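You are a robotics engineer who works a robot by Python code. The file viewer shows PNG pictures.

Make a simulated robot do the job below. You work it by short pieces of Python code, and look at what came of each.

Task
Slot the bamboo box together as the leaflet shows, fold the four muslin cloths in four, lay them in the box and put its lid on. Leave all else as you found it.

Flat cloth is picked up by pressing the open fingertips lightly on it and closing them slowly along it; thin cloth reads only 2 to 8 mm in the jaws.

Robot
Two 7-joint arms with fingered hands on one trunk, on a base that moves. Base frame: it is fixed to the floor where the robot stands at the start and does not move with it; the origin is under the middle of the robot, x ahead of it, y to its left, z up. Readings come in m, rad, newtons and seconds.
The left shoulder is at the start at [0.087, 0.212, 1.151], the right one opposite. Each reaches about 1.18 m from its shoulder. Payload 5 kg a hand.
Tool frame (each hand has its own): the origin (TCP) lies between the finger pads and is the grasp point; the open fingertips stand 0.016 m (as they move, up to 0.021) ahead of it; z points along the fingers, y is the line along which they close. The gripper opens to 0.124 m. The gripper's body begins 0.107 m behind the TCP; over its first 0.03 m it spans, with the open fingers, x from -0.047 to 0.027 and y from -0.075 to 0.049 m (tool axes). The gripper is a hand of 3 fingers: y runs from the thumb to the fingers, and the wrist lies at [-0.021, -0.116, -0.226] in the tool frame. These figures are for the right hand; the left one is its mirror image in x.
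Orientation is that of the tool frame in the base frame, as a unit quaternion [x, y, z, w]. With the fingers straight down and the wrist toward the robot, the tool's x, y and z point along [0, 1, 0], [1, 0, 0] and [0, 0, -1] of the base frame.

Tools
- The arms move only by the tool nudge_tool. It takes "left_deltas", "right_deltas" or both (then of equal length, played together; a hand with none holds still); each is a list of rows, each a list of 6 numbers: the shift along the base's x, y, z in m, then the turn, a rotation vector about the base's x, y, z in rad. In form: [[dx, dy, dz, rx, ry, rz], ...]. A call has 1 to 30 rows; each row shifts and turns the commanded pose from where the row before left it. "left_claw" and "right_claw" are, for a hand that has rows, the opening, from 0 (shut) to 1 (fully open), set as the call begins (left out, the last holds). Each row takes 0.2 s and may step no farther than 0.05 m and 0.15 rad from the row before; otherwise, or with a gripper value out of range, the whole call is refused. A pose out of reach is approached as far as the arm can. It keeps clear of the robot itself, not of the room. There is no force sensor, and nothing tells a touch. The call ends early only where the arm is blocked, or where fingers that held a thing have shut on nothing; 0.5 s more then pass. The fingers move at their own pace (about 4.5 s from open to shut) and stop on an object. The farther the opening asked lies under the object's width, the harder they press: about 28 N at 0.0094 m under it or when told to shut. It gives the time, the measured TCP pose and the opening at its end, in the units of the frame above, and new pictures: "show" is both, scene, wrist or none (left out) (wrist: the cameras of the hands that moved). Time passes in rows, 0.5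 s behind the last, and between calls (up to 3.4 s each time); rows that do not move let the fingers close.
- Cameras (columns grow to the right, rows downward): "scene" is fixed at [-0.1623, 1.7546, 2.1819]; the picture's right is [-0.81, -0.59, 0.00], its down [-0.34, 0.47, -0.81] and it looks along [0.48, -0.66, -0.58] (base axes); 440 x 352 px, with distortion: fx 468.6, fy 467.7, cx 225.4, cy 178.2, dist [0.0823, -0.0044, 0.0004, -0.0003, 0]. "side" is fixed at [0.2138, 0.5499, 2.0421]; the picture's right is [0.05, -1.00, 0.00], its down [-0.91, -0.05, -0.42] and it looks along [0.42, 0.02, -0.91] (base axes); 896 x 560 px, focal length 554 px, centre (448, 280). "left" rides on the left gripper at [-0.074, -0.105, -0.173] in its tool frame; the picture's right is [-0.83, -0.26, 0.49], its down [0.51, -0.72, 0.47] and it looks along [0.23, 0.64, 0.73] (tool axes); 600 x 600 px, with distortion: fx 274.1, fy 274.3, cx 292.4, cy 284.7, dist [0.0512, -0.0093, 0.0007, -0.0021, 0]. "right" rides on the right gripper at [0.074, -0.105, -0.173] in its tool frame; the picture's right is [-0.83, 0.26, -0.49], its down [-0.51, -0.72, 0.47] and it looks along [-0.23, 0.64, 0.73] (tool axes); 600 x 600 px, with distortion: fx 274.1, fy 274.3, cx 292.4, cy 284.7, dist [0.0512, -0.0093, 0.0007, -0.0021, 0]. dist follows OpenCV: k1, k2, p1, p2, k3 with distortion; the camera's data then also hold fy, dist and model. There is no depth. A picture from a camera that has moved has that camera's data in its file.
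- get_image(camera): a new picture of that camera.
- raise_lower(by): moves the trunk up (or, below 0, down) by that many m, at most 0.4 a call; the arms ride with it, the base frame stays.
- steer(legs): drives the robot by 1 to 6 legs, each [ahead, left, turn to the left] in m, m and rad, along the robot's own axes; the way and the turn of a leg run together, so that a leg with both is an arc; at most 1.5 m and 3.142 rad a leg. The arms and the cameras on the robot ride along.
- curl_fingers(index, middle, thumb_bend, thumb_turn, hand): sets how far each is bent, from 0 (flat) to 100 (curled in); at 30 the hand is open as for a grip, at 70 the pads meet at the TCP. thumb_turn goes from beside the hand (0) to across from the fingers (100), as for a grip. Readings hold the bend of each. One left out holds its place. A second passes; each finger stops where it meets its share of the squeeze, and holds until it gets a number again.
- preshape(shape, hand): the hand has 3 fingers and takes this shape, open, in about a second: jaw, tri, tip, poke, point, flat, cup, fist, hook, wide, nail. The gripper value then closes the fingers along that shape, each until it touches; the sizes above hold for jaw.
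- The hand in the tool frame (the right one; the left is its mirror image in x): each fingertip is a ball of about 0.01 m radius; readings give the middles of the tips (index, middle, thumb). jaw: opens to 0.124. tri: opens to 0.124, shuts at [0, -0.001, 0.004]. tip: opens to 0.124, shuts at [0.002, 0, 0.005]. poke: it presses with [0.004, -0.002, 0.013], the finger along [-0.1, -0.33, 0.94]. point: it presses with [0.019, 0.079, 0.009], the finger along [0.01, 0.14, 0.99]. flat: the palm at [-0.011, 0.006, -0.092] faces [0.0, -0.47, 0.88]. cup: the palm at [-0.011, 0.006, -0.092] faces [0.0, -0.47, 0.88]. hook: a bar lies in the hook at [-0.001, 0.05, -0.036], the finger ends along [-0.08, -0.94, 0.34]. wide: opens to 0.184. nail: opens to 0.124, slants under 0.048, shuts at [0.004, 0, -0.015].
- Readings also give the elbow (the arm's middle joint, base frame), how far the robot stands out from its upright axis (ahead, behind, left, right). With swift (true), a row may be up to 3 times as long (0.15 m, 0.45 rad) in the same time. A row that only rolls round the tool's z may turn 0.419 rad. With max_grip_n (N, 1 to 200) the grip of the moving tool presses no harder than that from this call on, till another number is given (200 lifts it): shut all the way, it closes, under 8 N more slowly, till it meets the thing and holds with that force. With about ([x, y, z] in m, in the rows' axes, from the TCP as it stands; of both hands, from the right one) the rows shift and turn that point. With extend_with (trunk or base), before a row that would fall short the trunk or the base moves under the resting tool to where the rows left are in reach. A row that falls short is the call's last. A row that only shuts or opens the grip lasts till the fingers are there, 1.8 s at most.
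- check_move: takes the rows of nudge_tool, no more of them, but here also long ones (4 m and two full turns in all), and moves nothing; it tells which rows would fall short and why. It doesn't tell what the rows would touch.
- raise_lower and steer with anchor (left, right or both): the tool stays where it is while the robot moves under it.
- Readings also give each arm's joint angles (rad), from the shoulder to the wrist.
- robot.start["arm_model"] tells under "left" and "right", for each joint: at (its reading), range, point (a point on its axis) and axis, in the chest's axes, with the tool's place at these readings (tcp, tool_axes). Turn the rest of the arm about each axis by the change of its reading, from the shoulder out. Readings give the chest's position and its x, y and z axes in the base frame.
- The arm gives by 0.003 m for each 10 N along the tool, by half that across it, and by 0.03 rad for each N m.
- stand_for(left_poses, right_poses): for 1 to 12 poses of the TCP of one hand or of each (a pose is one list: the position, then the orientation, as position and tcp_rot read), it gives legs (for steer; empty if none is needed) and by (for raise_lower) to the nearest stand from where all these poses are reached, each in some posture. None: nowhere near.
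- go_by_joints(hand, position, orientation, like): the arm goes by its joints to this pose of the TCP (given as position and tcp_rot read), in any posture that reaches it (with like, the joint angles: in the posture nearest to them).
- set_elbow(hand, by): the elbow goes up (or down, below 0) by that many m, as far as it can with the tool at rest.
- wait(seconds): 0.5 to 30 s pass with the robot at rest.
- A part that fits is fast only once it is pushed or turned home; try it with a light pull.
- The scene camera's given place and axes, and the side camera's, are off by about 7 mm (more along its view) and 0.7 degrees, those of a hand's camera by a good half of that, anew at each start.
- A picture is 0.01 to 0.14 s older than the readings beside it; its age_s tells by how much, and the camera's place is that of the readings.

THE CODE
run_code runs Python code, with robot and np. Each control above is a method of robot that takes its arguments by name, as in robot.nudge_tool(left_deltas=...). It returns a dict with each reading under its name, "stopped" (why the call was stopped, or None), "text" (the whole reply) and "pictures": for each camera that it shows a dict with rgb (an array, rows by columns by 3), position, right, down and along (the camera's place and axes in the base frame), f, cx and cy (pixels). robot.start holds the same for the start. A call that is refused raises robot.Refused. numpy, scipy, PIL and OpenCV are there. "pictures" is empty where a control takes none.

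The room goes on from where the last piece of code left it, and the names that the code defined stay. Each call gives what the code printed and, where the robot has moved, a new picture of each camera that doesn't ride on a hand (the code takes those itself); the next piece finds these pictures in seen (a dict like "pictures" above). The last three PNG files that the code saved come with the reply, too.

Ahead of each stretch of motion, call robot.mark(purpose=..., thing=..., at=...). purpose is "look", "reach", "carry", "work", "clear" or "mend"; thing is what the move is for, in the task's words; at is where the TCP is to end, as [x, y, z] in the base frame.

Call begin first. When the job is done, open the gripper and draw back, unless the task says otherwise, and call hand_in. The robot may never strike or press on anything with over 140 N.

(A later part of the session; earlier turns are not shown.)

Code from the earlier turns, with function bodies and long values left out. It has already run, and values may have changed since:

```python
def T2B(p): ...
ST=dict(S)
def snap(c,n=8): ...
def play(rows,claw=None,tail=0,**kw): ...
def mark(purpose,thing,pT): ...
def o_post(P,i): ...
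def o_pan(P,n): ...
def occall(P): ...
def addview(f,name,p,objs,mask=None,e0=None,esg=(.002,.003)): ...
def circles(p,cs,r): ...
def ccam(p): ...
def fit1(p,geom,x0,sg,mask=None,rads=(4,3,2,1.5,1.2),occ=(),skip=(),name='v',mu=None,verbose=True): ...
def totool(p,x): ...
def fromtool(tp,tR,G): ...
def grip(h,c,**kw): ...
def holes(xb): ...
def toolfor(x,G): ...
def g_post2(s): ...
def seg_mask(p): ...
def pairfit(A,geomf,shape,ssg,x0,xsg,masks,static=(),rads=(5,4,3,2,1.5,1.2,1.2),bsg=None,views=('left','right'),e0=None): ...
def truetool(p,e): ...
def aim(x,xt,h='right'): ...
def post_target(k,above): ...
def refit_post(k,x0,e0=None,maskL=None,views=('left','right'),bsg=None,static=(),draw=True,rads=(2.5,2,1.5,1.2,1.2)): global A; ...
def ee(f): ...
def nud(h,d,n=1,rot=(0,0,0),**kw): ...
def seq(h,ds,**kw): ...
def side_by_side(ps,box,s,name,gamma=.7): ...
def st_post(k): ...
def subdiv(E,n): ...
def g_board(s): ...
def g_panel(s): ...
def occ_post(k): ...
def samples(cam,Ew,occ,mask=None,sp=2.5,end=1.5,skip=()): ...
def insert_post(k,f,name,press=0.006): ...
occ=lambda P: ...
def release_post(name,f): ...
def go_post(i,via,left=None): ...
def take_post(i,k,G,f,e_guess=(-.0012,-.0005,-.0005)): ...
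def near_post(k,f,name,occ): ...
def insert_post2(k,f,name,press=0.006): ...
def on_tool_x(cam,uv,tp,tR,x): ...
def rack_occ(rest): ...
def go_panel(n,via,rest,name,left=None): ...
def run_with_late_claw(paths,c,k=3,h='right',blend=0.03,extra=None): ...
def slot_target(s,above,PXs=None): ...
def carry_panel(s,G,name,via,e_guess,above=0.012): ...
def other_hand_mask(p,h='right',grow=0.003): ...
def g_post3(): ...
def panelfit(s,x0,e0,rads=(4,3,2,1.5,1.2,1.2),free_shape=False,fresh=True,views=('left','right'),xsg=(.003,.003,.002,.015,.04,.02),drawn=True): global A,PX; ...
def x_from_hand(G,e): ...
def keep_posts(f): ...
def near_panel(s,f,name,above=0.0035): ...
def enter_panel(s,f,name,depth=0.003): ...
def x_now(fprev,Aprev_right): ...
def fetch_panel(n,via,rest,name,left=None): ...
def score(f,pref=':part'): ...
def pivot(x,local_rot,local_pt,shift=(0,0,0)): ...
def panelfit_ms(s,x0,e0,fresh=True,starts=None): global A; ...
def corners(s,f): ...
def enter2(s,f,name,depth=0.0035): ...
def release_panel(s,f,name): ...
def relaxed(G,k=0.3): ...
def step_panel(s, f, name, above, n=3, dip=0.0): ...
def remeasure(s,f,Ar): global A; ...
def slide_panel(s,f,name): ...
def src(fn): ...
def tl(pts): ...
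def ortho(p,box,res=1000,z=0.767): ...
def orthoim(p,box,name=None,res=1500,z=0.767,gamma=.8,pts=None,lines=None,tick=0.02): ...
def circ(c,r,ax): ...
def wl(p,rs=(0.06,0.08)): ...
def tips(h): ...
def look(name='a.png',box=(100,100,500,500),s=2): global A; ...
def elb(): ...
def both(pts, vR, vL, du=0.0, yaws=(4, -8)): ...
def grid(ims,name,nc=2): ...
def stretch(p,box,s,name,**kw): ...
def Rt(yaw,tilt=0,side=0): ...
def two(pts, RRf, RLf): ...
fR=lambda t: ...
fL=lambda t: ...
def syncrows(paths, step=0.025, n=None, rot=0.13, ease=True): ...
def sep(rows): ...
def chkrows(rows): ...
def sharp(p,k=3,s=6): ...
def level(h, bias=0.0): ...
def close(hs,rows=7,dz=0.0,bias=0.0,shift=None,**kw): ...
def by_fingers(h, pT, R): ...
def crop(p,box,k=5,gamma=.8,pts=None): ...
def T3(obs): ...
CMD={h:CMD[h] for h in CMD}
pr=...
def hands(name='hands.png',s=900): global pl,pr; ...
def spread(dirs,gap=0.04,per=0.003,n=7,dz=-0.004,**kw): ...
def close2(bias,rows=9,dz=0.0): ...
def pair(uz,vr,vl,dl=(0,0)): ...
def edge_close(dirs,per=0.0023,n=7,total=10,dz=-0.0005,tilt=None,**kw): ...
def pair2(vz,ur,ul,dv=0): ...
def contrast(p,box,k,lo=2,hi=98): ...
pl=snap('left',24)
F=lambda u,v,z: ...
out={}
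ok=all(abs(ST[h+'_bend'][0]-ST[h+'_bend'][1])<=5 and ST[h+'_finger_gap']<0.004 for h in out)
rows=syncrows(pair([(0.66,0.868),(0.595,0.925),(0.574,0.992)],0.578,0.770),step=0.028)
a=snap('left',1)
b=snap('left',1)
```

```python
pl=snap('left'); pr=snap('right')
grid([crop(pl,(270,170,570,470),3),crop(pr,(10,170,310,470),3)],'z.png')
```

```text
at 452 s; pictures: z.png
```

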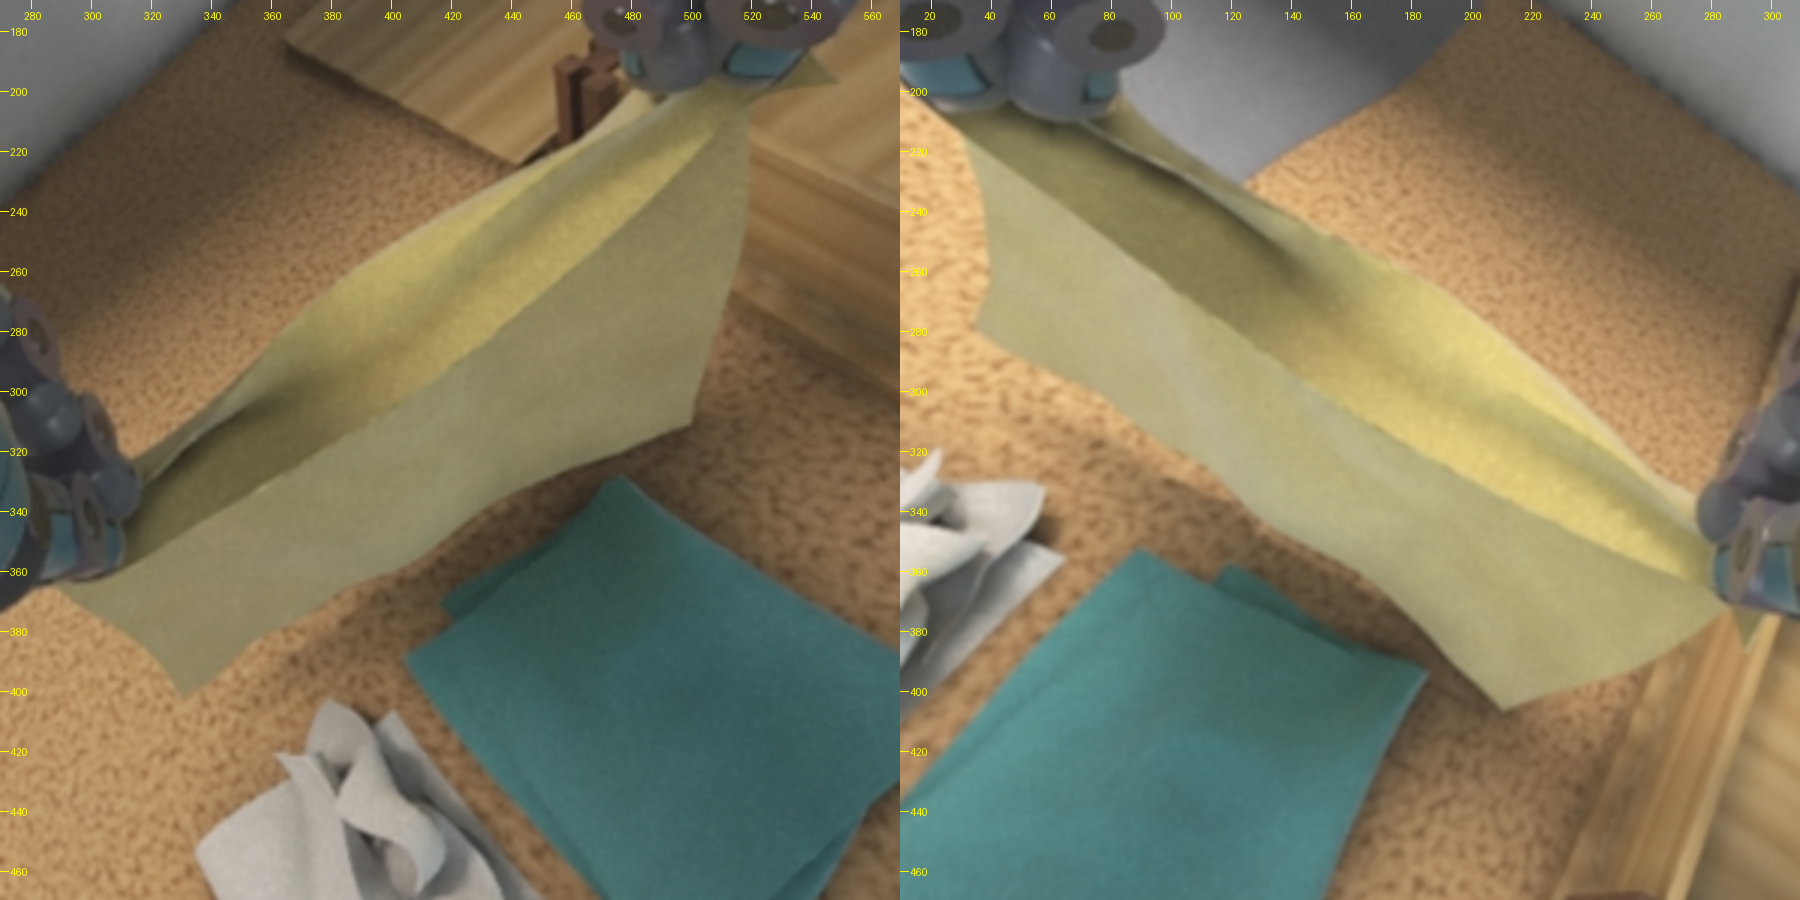

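```python
print(T3([(pl,(499.5,310.5)),(pr,(210.5,406))]),T3([(pl,(331,402)),(pr,(35,279.5))]),T3([(pl,(549,196.5)),(pr,(291,386.5))]))
print(tips('right').round(4).tolist(),tips('left').round(4).tolist())
```

```text
(array([0.5608, 0.5798, 0.7876]), [array([-0.5, -0.4]), array([-0.3,  0.5])]) (array([0.5816, 0.8087, 0.8179]), [array([-0.4, -0.6]), array([-0.6,  0.6])]) (array([0.5514, 0.5627, 0.9675]), [array([-0.3, -0.2]), array([-0.2,  0.3])])
[[0.5737, 0.5858, 0.9893], [0.5765, 0.5629, 0.9882], [0.5653, 0.5752, 0.9878]] [[0.5741, 0.76, 0.9887], [0.5791, 0.7859, 0.9895], [0.5665, 0.7715, 0.9902]]
at 452 s; pictures: none, as the robot has not moved
```

```python
uz=[(0.590,0.972),(0.635,0.945),(0.69,0.898),(0.726,0.858)]
paths=pair(uz,0.577,0.768,dl=(0,-0.024))
rows=syncrows(paths,step=0.022); print(sep(rows).round(3))
if chkrows(rows):
    mark('work','yellow muslin cloth',(0.726,0.577,0.858))
    play(rows); elb(); hands()
    grid([orthoim(p,(0.52,0.80,0.50,0.86),res=2400) for p in (pl,pr)],'orth.png')
```

```text
[0.192 0.192 0.193 0.192 0.192 0.193 0.193 0.193 0.193 0.193 0.193 0.193 0.193]
13 rows ok
right uvz [0.7267 0.5777 0.8587] meas-cmd mm [0.7 0.7 0.7] deg [-0.17  0.12 -0.13] gap 0.0 t 455.3
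left uvz [0.7267 0.7688 0.836 ] meas-cmd mm [0.7 0.8 2. ] deg [-0.07 -0.02  0.02] gap 0.0 t 455.3
elbows [0.3614 1.15   1.198 ] [0.2847 0.275  1.2148]
at 455 s; pictures: scene, side, hands.png, orth.png
```

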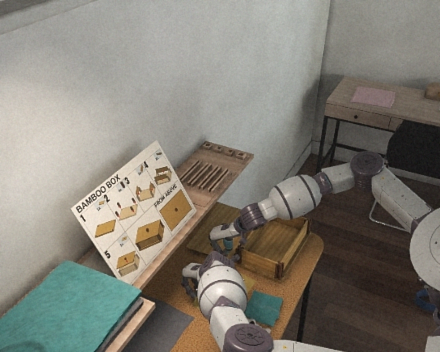

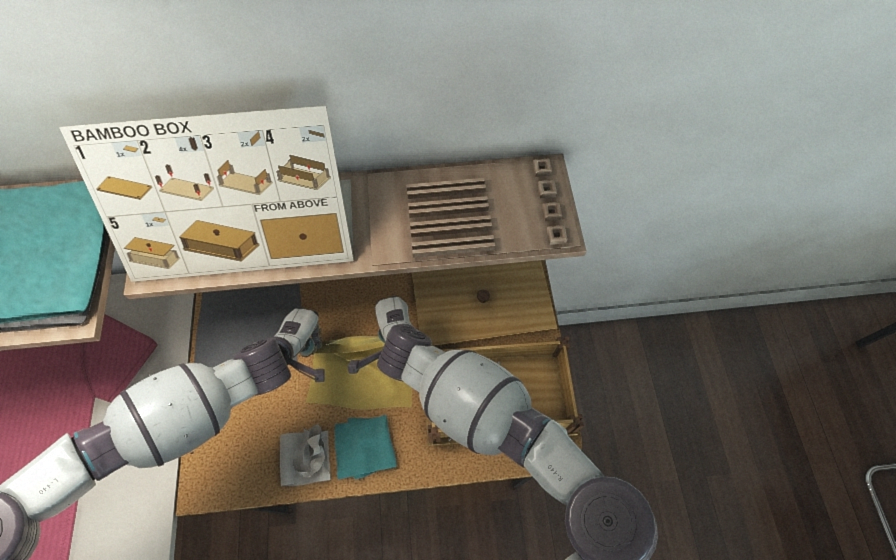

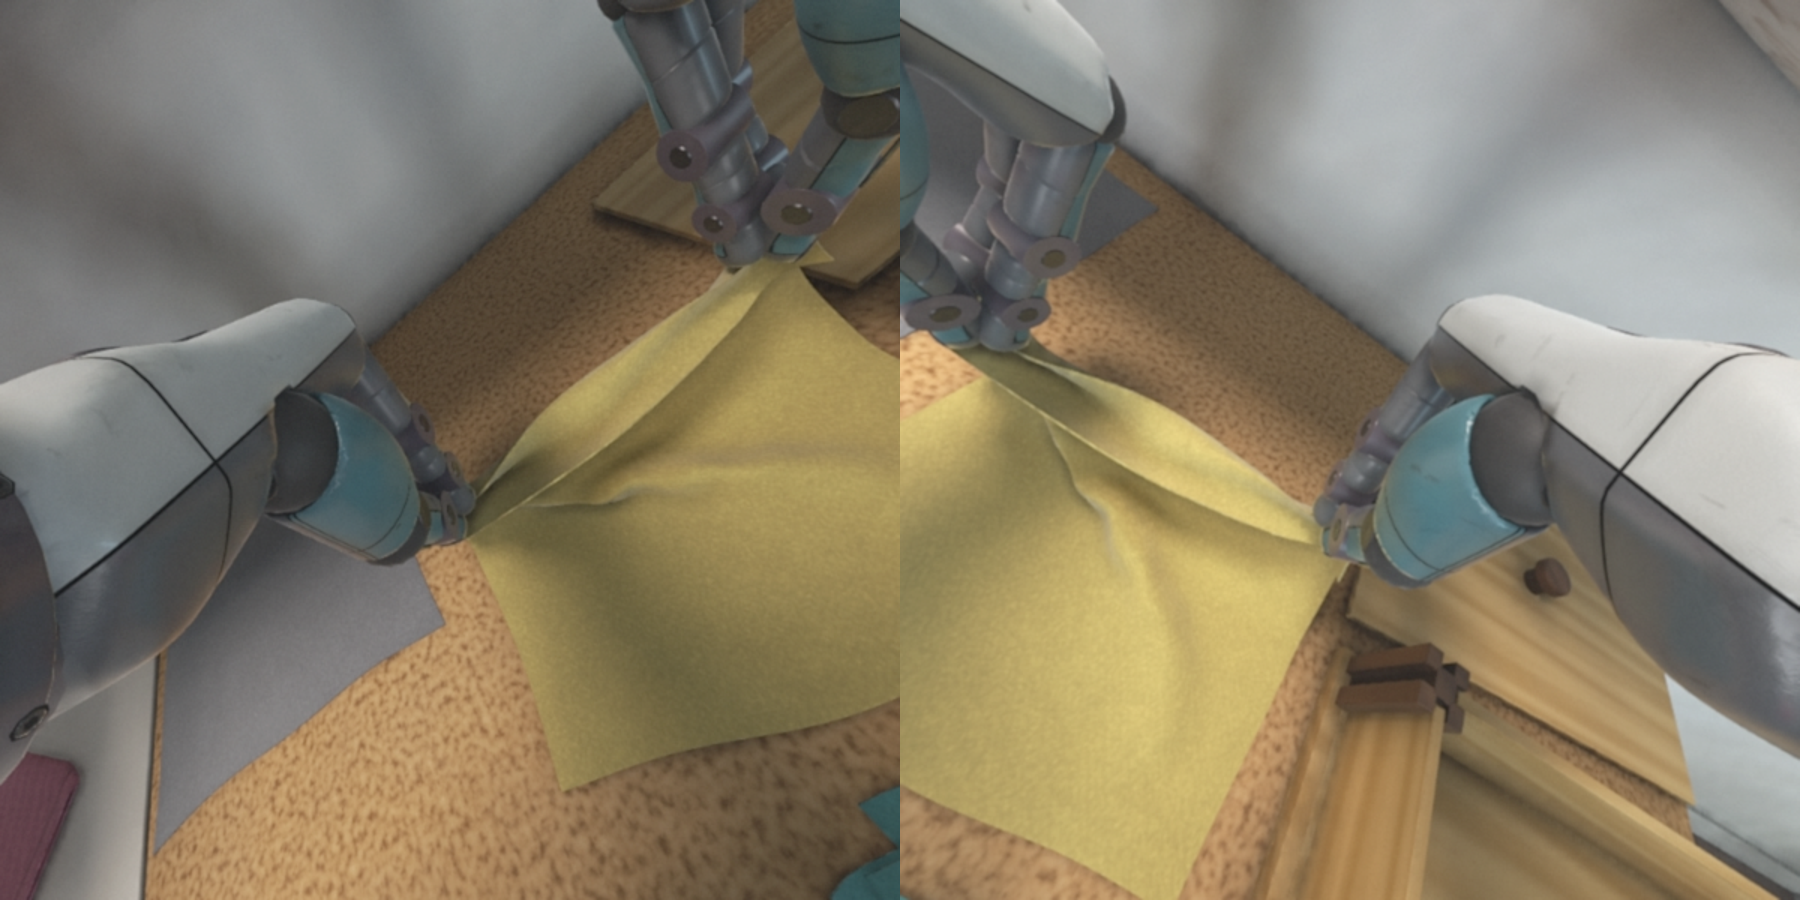

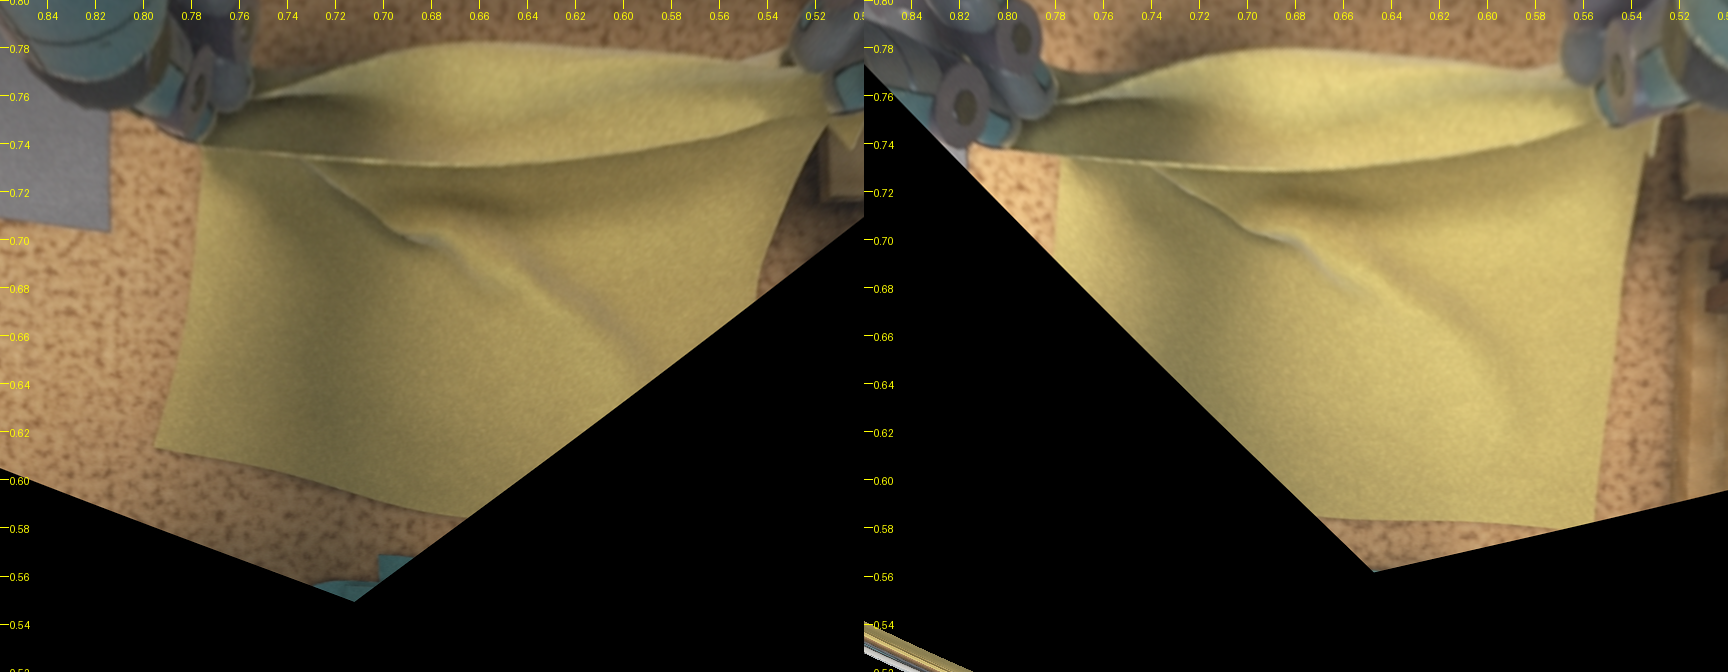

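```python
RR=Rt(-1,0.8); RL=Rt(-15,1.0)
paths={'right':[((0.714,0.568,0.842),Rt(2,1)),((0.686,0.568,0.823),RR),((0.657,0.570,0.802),RR),((0.643,0.572,0.790),RR)],
       'left':[((0.728,0.759,0.826),Rt(-13,1)),((0.713,0.758,0.813),RL),((0.695,0.760,0.799),RL),((0.686,0.761,0.790),RL)]}
rows=syncrows(paths,step=0.018); print(sep(rows).round(3))
if chkrows(rows):
    mark('work','yellow muslin cloth',(0.643,0.572,0.79))
    play(rows); elb(); hands()
    grid([orthoim(p,(0.52,0.80,0.50,0.86),res=2400) for p in (pl,pr)],'orth.png')
```

```text
[0.192 0.192 0.192 0.192 0.193 0.194 0.194 0.194]
8 rows ok
right uvz [0.6435 0.5726 0.7908] meas-cmd mm [0.5 0.6 0.8] deg [-0.19  0.33  0.07] gap 0.0 t 457.4
left uvz [0.6867 0.7617 0.7923] meas-cmd mm [0.7 0.7 2.3] deg [-0.2  -0.01  0.12] gap 0.0 t 457.4
elbows [0.3578 1.1648 1.1742] [0.2609 0.2412 1.1849]
at 457 s; pictures: scene, side, hands.png, orth.png
```

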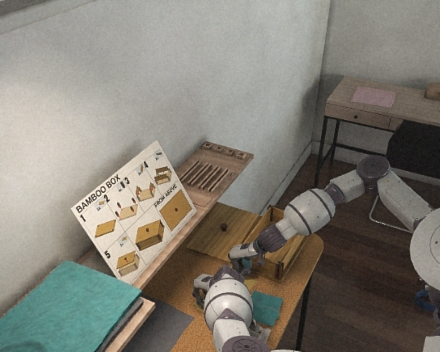

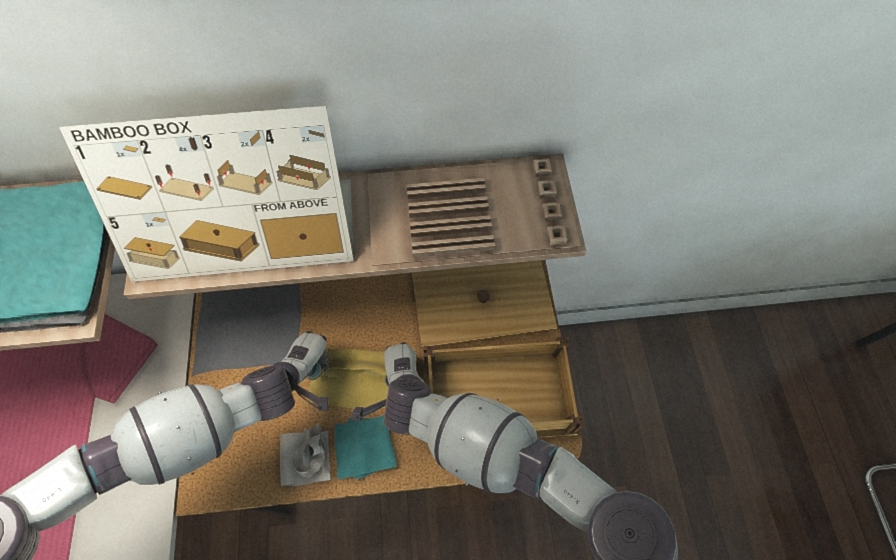

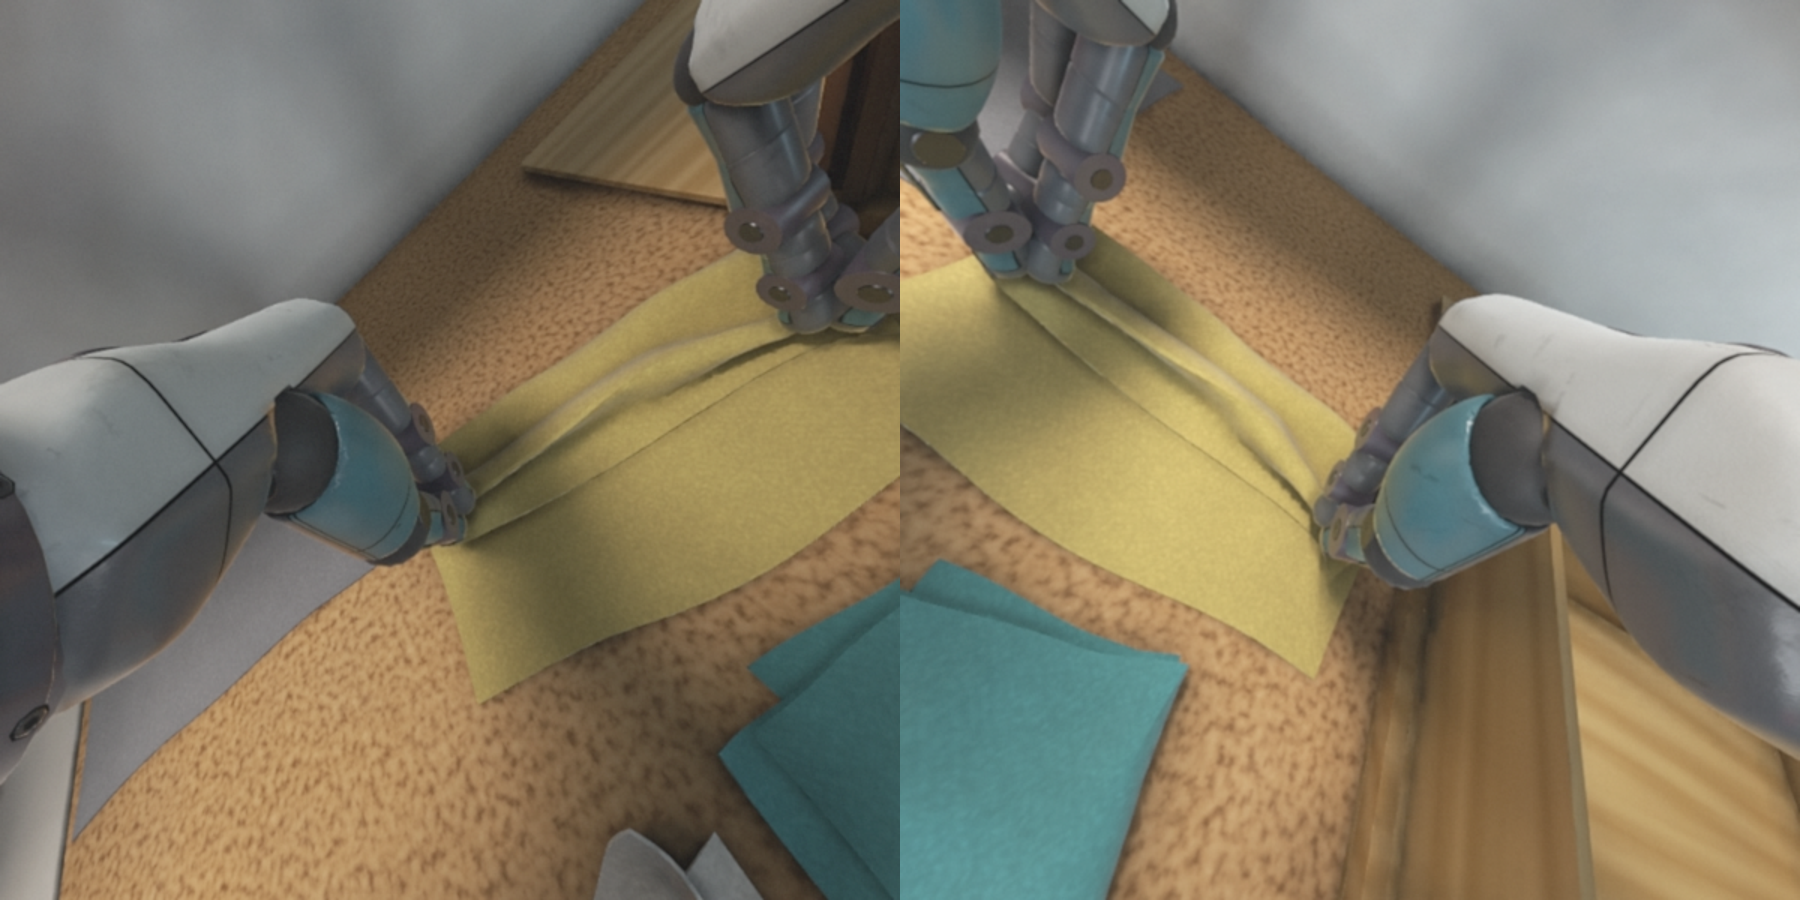

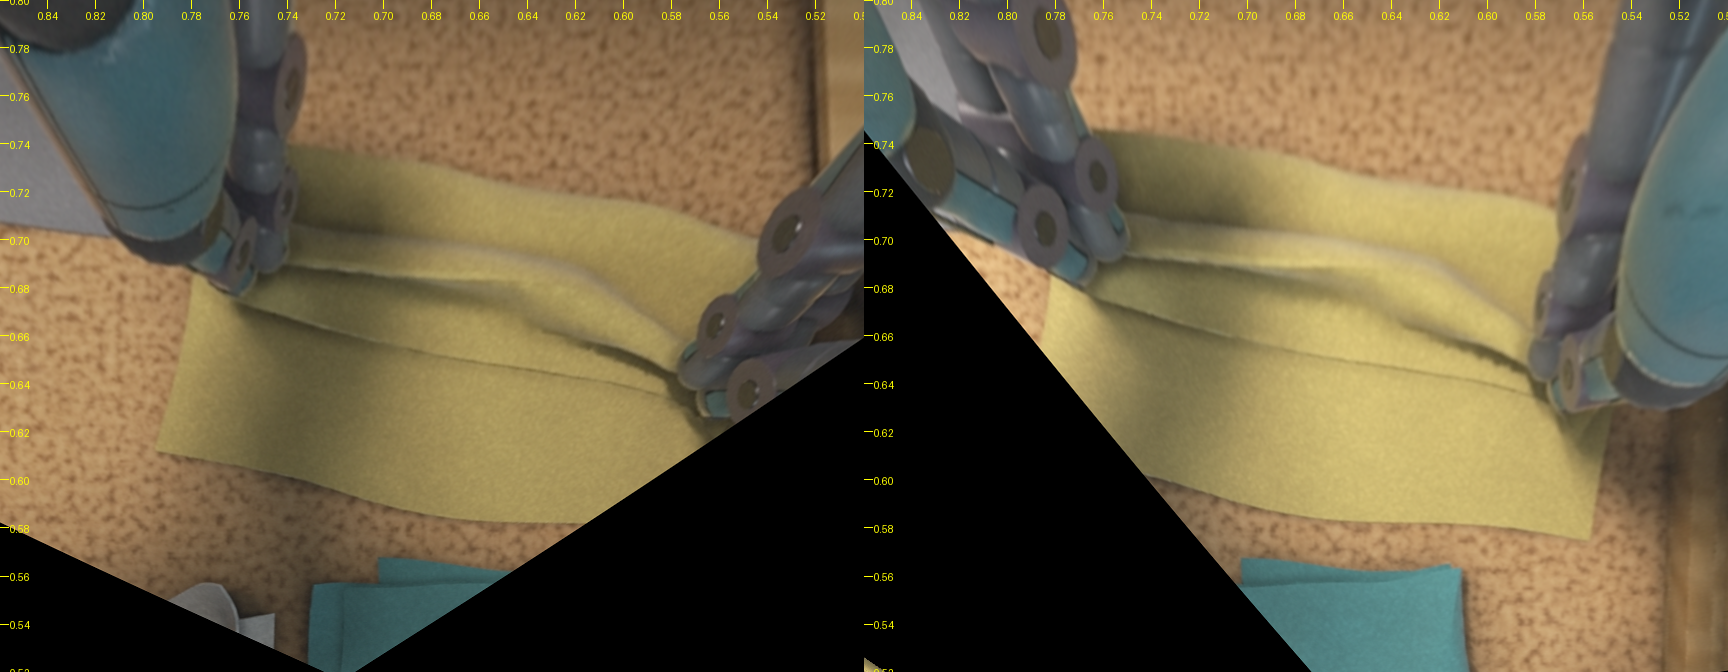

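```python
RR=Rt(-3,2.0); RL=Rt(-13,1.6)
paths={'right':[((0.634,0.574,0.794),RR),((0.626,0.575,0.791),RR),((0.630,0.5745,0.780),RR)],
       'left':[((0.677,0.763,0.794),RL),((0.668,0.765,0.790),RL),((0.672,0.7645,0.7775),RL)]}
play(syncrows(paths,step=0.009))
print(tips('right').round(4).tolist(),tips('left').round(4).tolist())
hands('h0.png')
out={}
for h,per in (('right',0.0027),('left',0.0036)):
    z=np.zeros((8,6)); z[1:,:3]=T2B(np.array([-0.99,0.13,0])*per); out[h]=z
play(out,claw={'right':0.040/0.124,'left':0.044/0.124})
print(tips('right').round(4).tolist(),tips('left').round(4).tolist())
hands()
grid([orthoim(p,(0.52,0.80,0.50,0.86),res=2400) for p in (pl,pr)],'orth.png')
```

```text
right uvz [0.6295 0.5757 0.7825] meas-cmd mm [-0.5  1.2  2.5] deg [0.   0.3  0.12] gap 0.0 t 459.0
left uvz [0.6724 0.7648 0.7807] meas-cmd mm [0.4 0.3 3.2] deg [-0.37 -0.03  0.07] gap 0.0 t 459.0
[[0.6295, 0.5834, 0.7793], [0.6296, 0.5603, 0.7782], [0.62, 0.5738, 0.7778]] [[0.672, 0.7546, 0.7757], [0.6779, 0.7803, 0.7764], [0.665, 0.767, 0.7756]]
right uvz [0.6119 0.5778 0.7815] meas-cmd mm [0.6 0.9 1.5] deg [-0.01  0.14 -0.04] gap 0.0401 t 462.3
left uvz [0.6476 0.7679 0.7797] meas-cmd mm [0.6 0.2 2.2] deg [-0.37 -0.03  0.07] gap 0.0448 t 462.3
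[[0.6404, 0.5861, 0.777], [0.6419, 0.5609, 0.7778], [0.5816, 0.5799, 0.7774]] [[0.6757, 0.7537, 0.775], [0.6817, 0.7748, 0.7757], [0.6156, 0.7748, 0.7758]]
at 462 s; pictures: scene, side, h0.png, hands.png, orth.png
```

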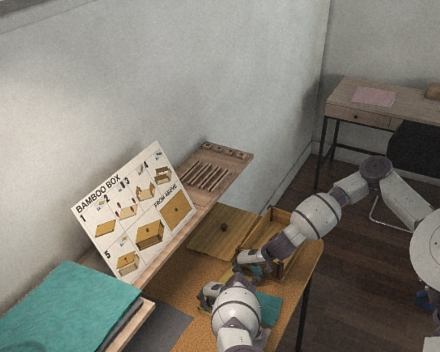

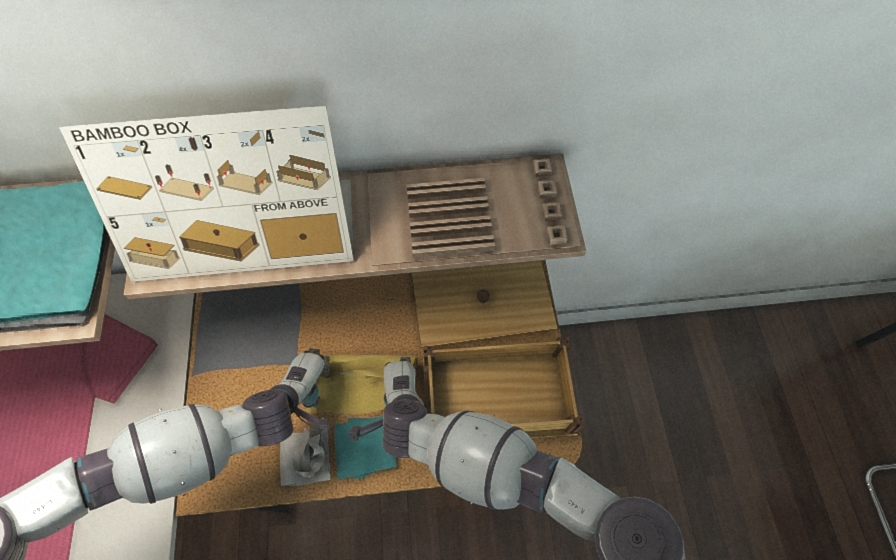

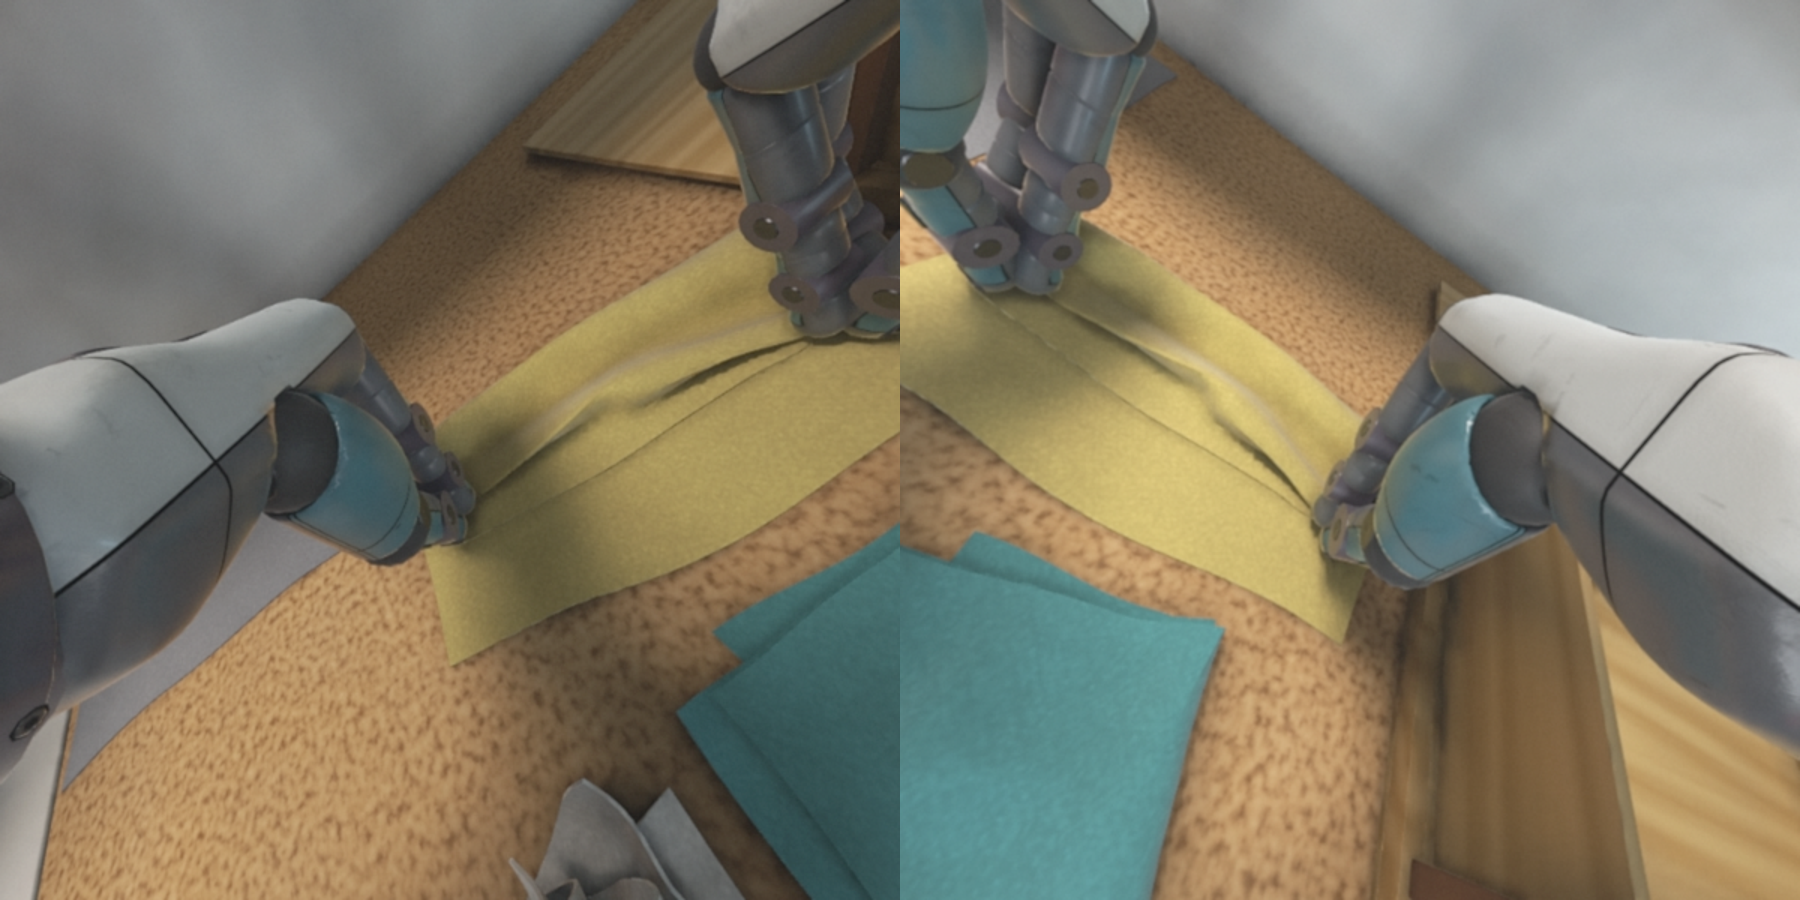

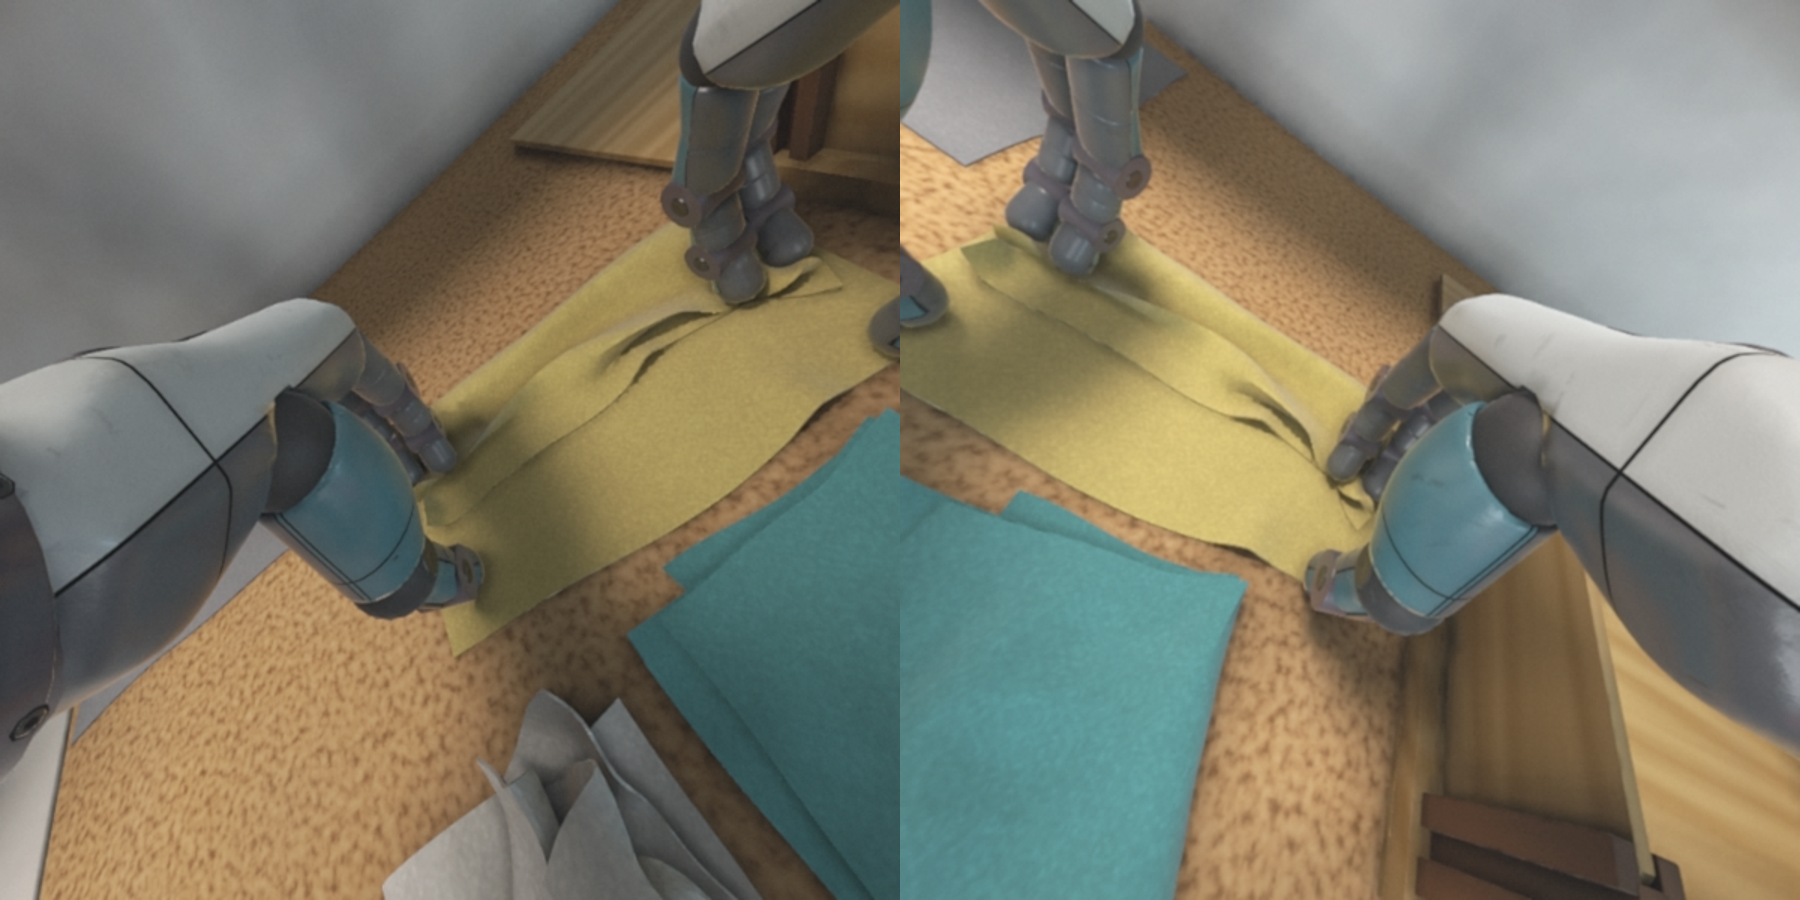

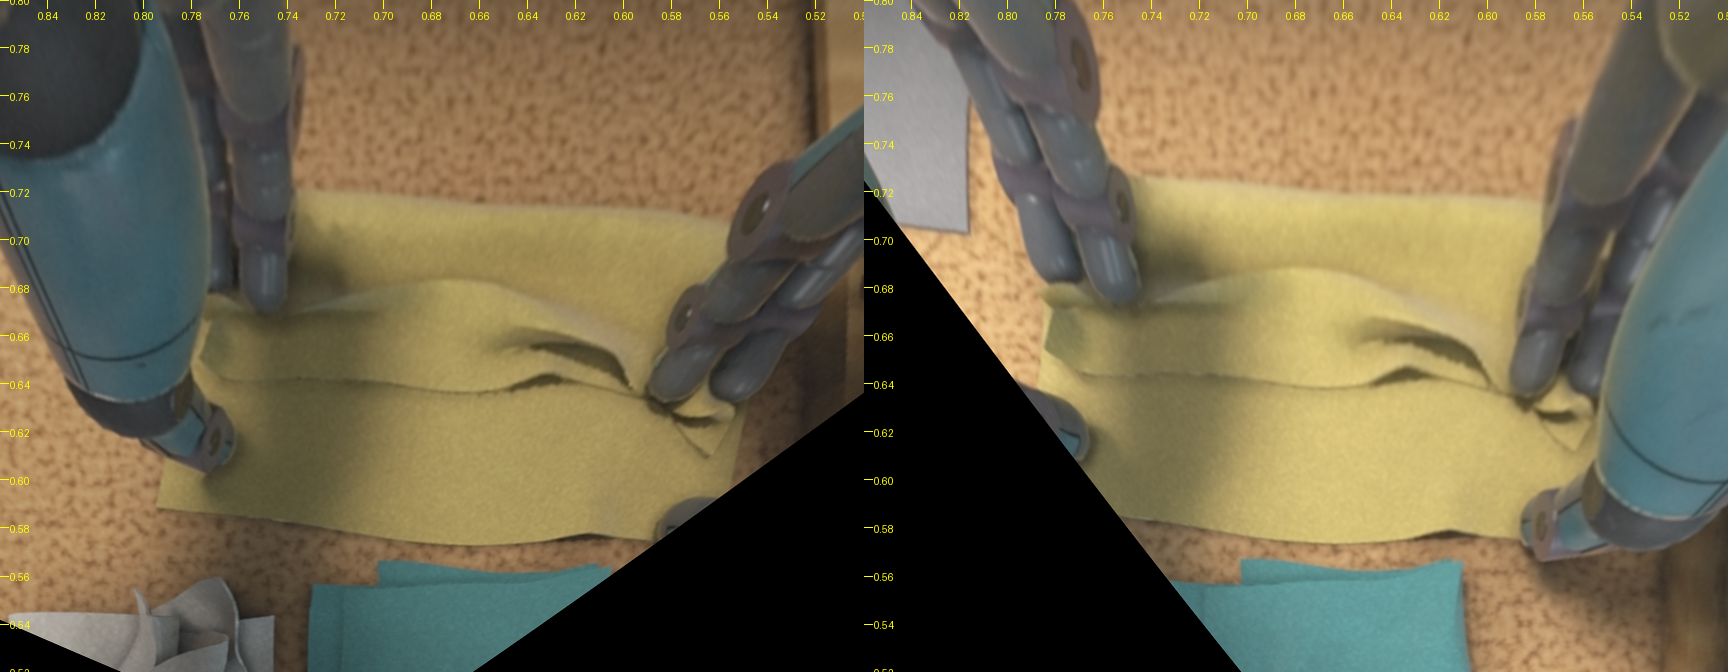

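```python
RR=Rt(-2,-9); RL=Rt(-11,-9)
FR=lambda u,v,z:(by_fingers('right',(u,v,z),RR),RR)
FL=lambda u,v,z:(by_fingers('left',(u,v,z),RL),RL)
mark('mend','yellow muslin cloth',(0.60,0.578,0.81))
play(syncrows({'right':[FR(0.641,0.574,0.795),FR(0.634,0.576,0.806)],'left':[FL(0.678,0.764,0.793),FL(0.662,0.758,0.804)]},step=0.02))
hands()
grid([orthoim(p,(0.54,0.76,0.51,0.83),res=2800) for p in (pl,pr)],'orth.png')
```

```text
right uvz [0.6069 0.5802 0.8155] meas-cmd mm [ 1.   0.5 -0.1] deg [ 0.01  0.18 -0.12] gap 0.0407 t 463.6
left uvz [0.6323 0.7613 0.8148] meas-cmd mm [0.1 0.9 0.7] deg [-0.11  0.1   0.18] gap 0.0448 t 463.6
at 464 s; pictures: scene, side, hands.png, orth.png
```

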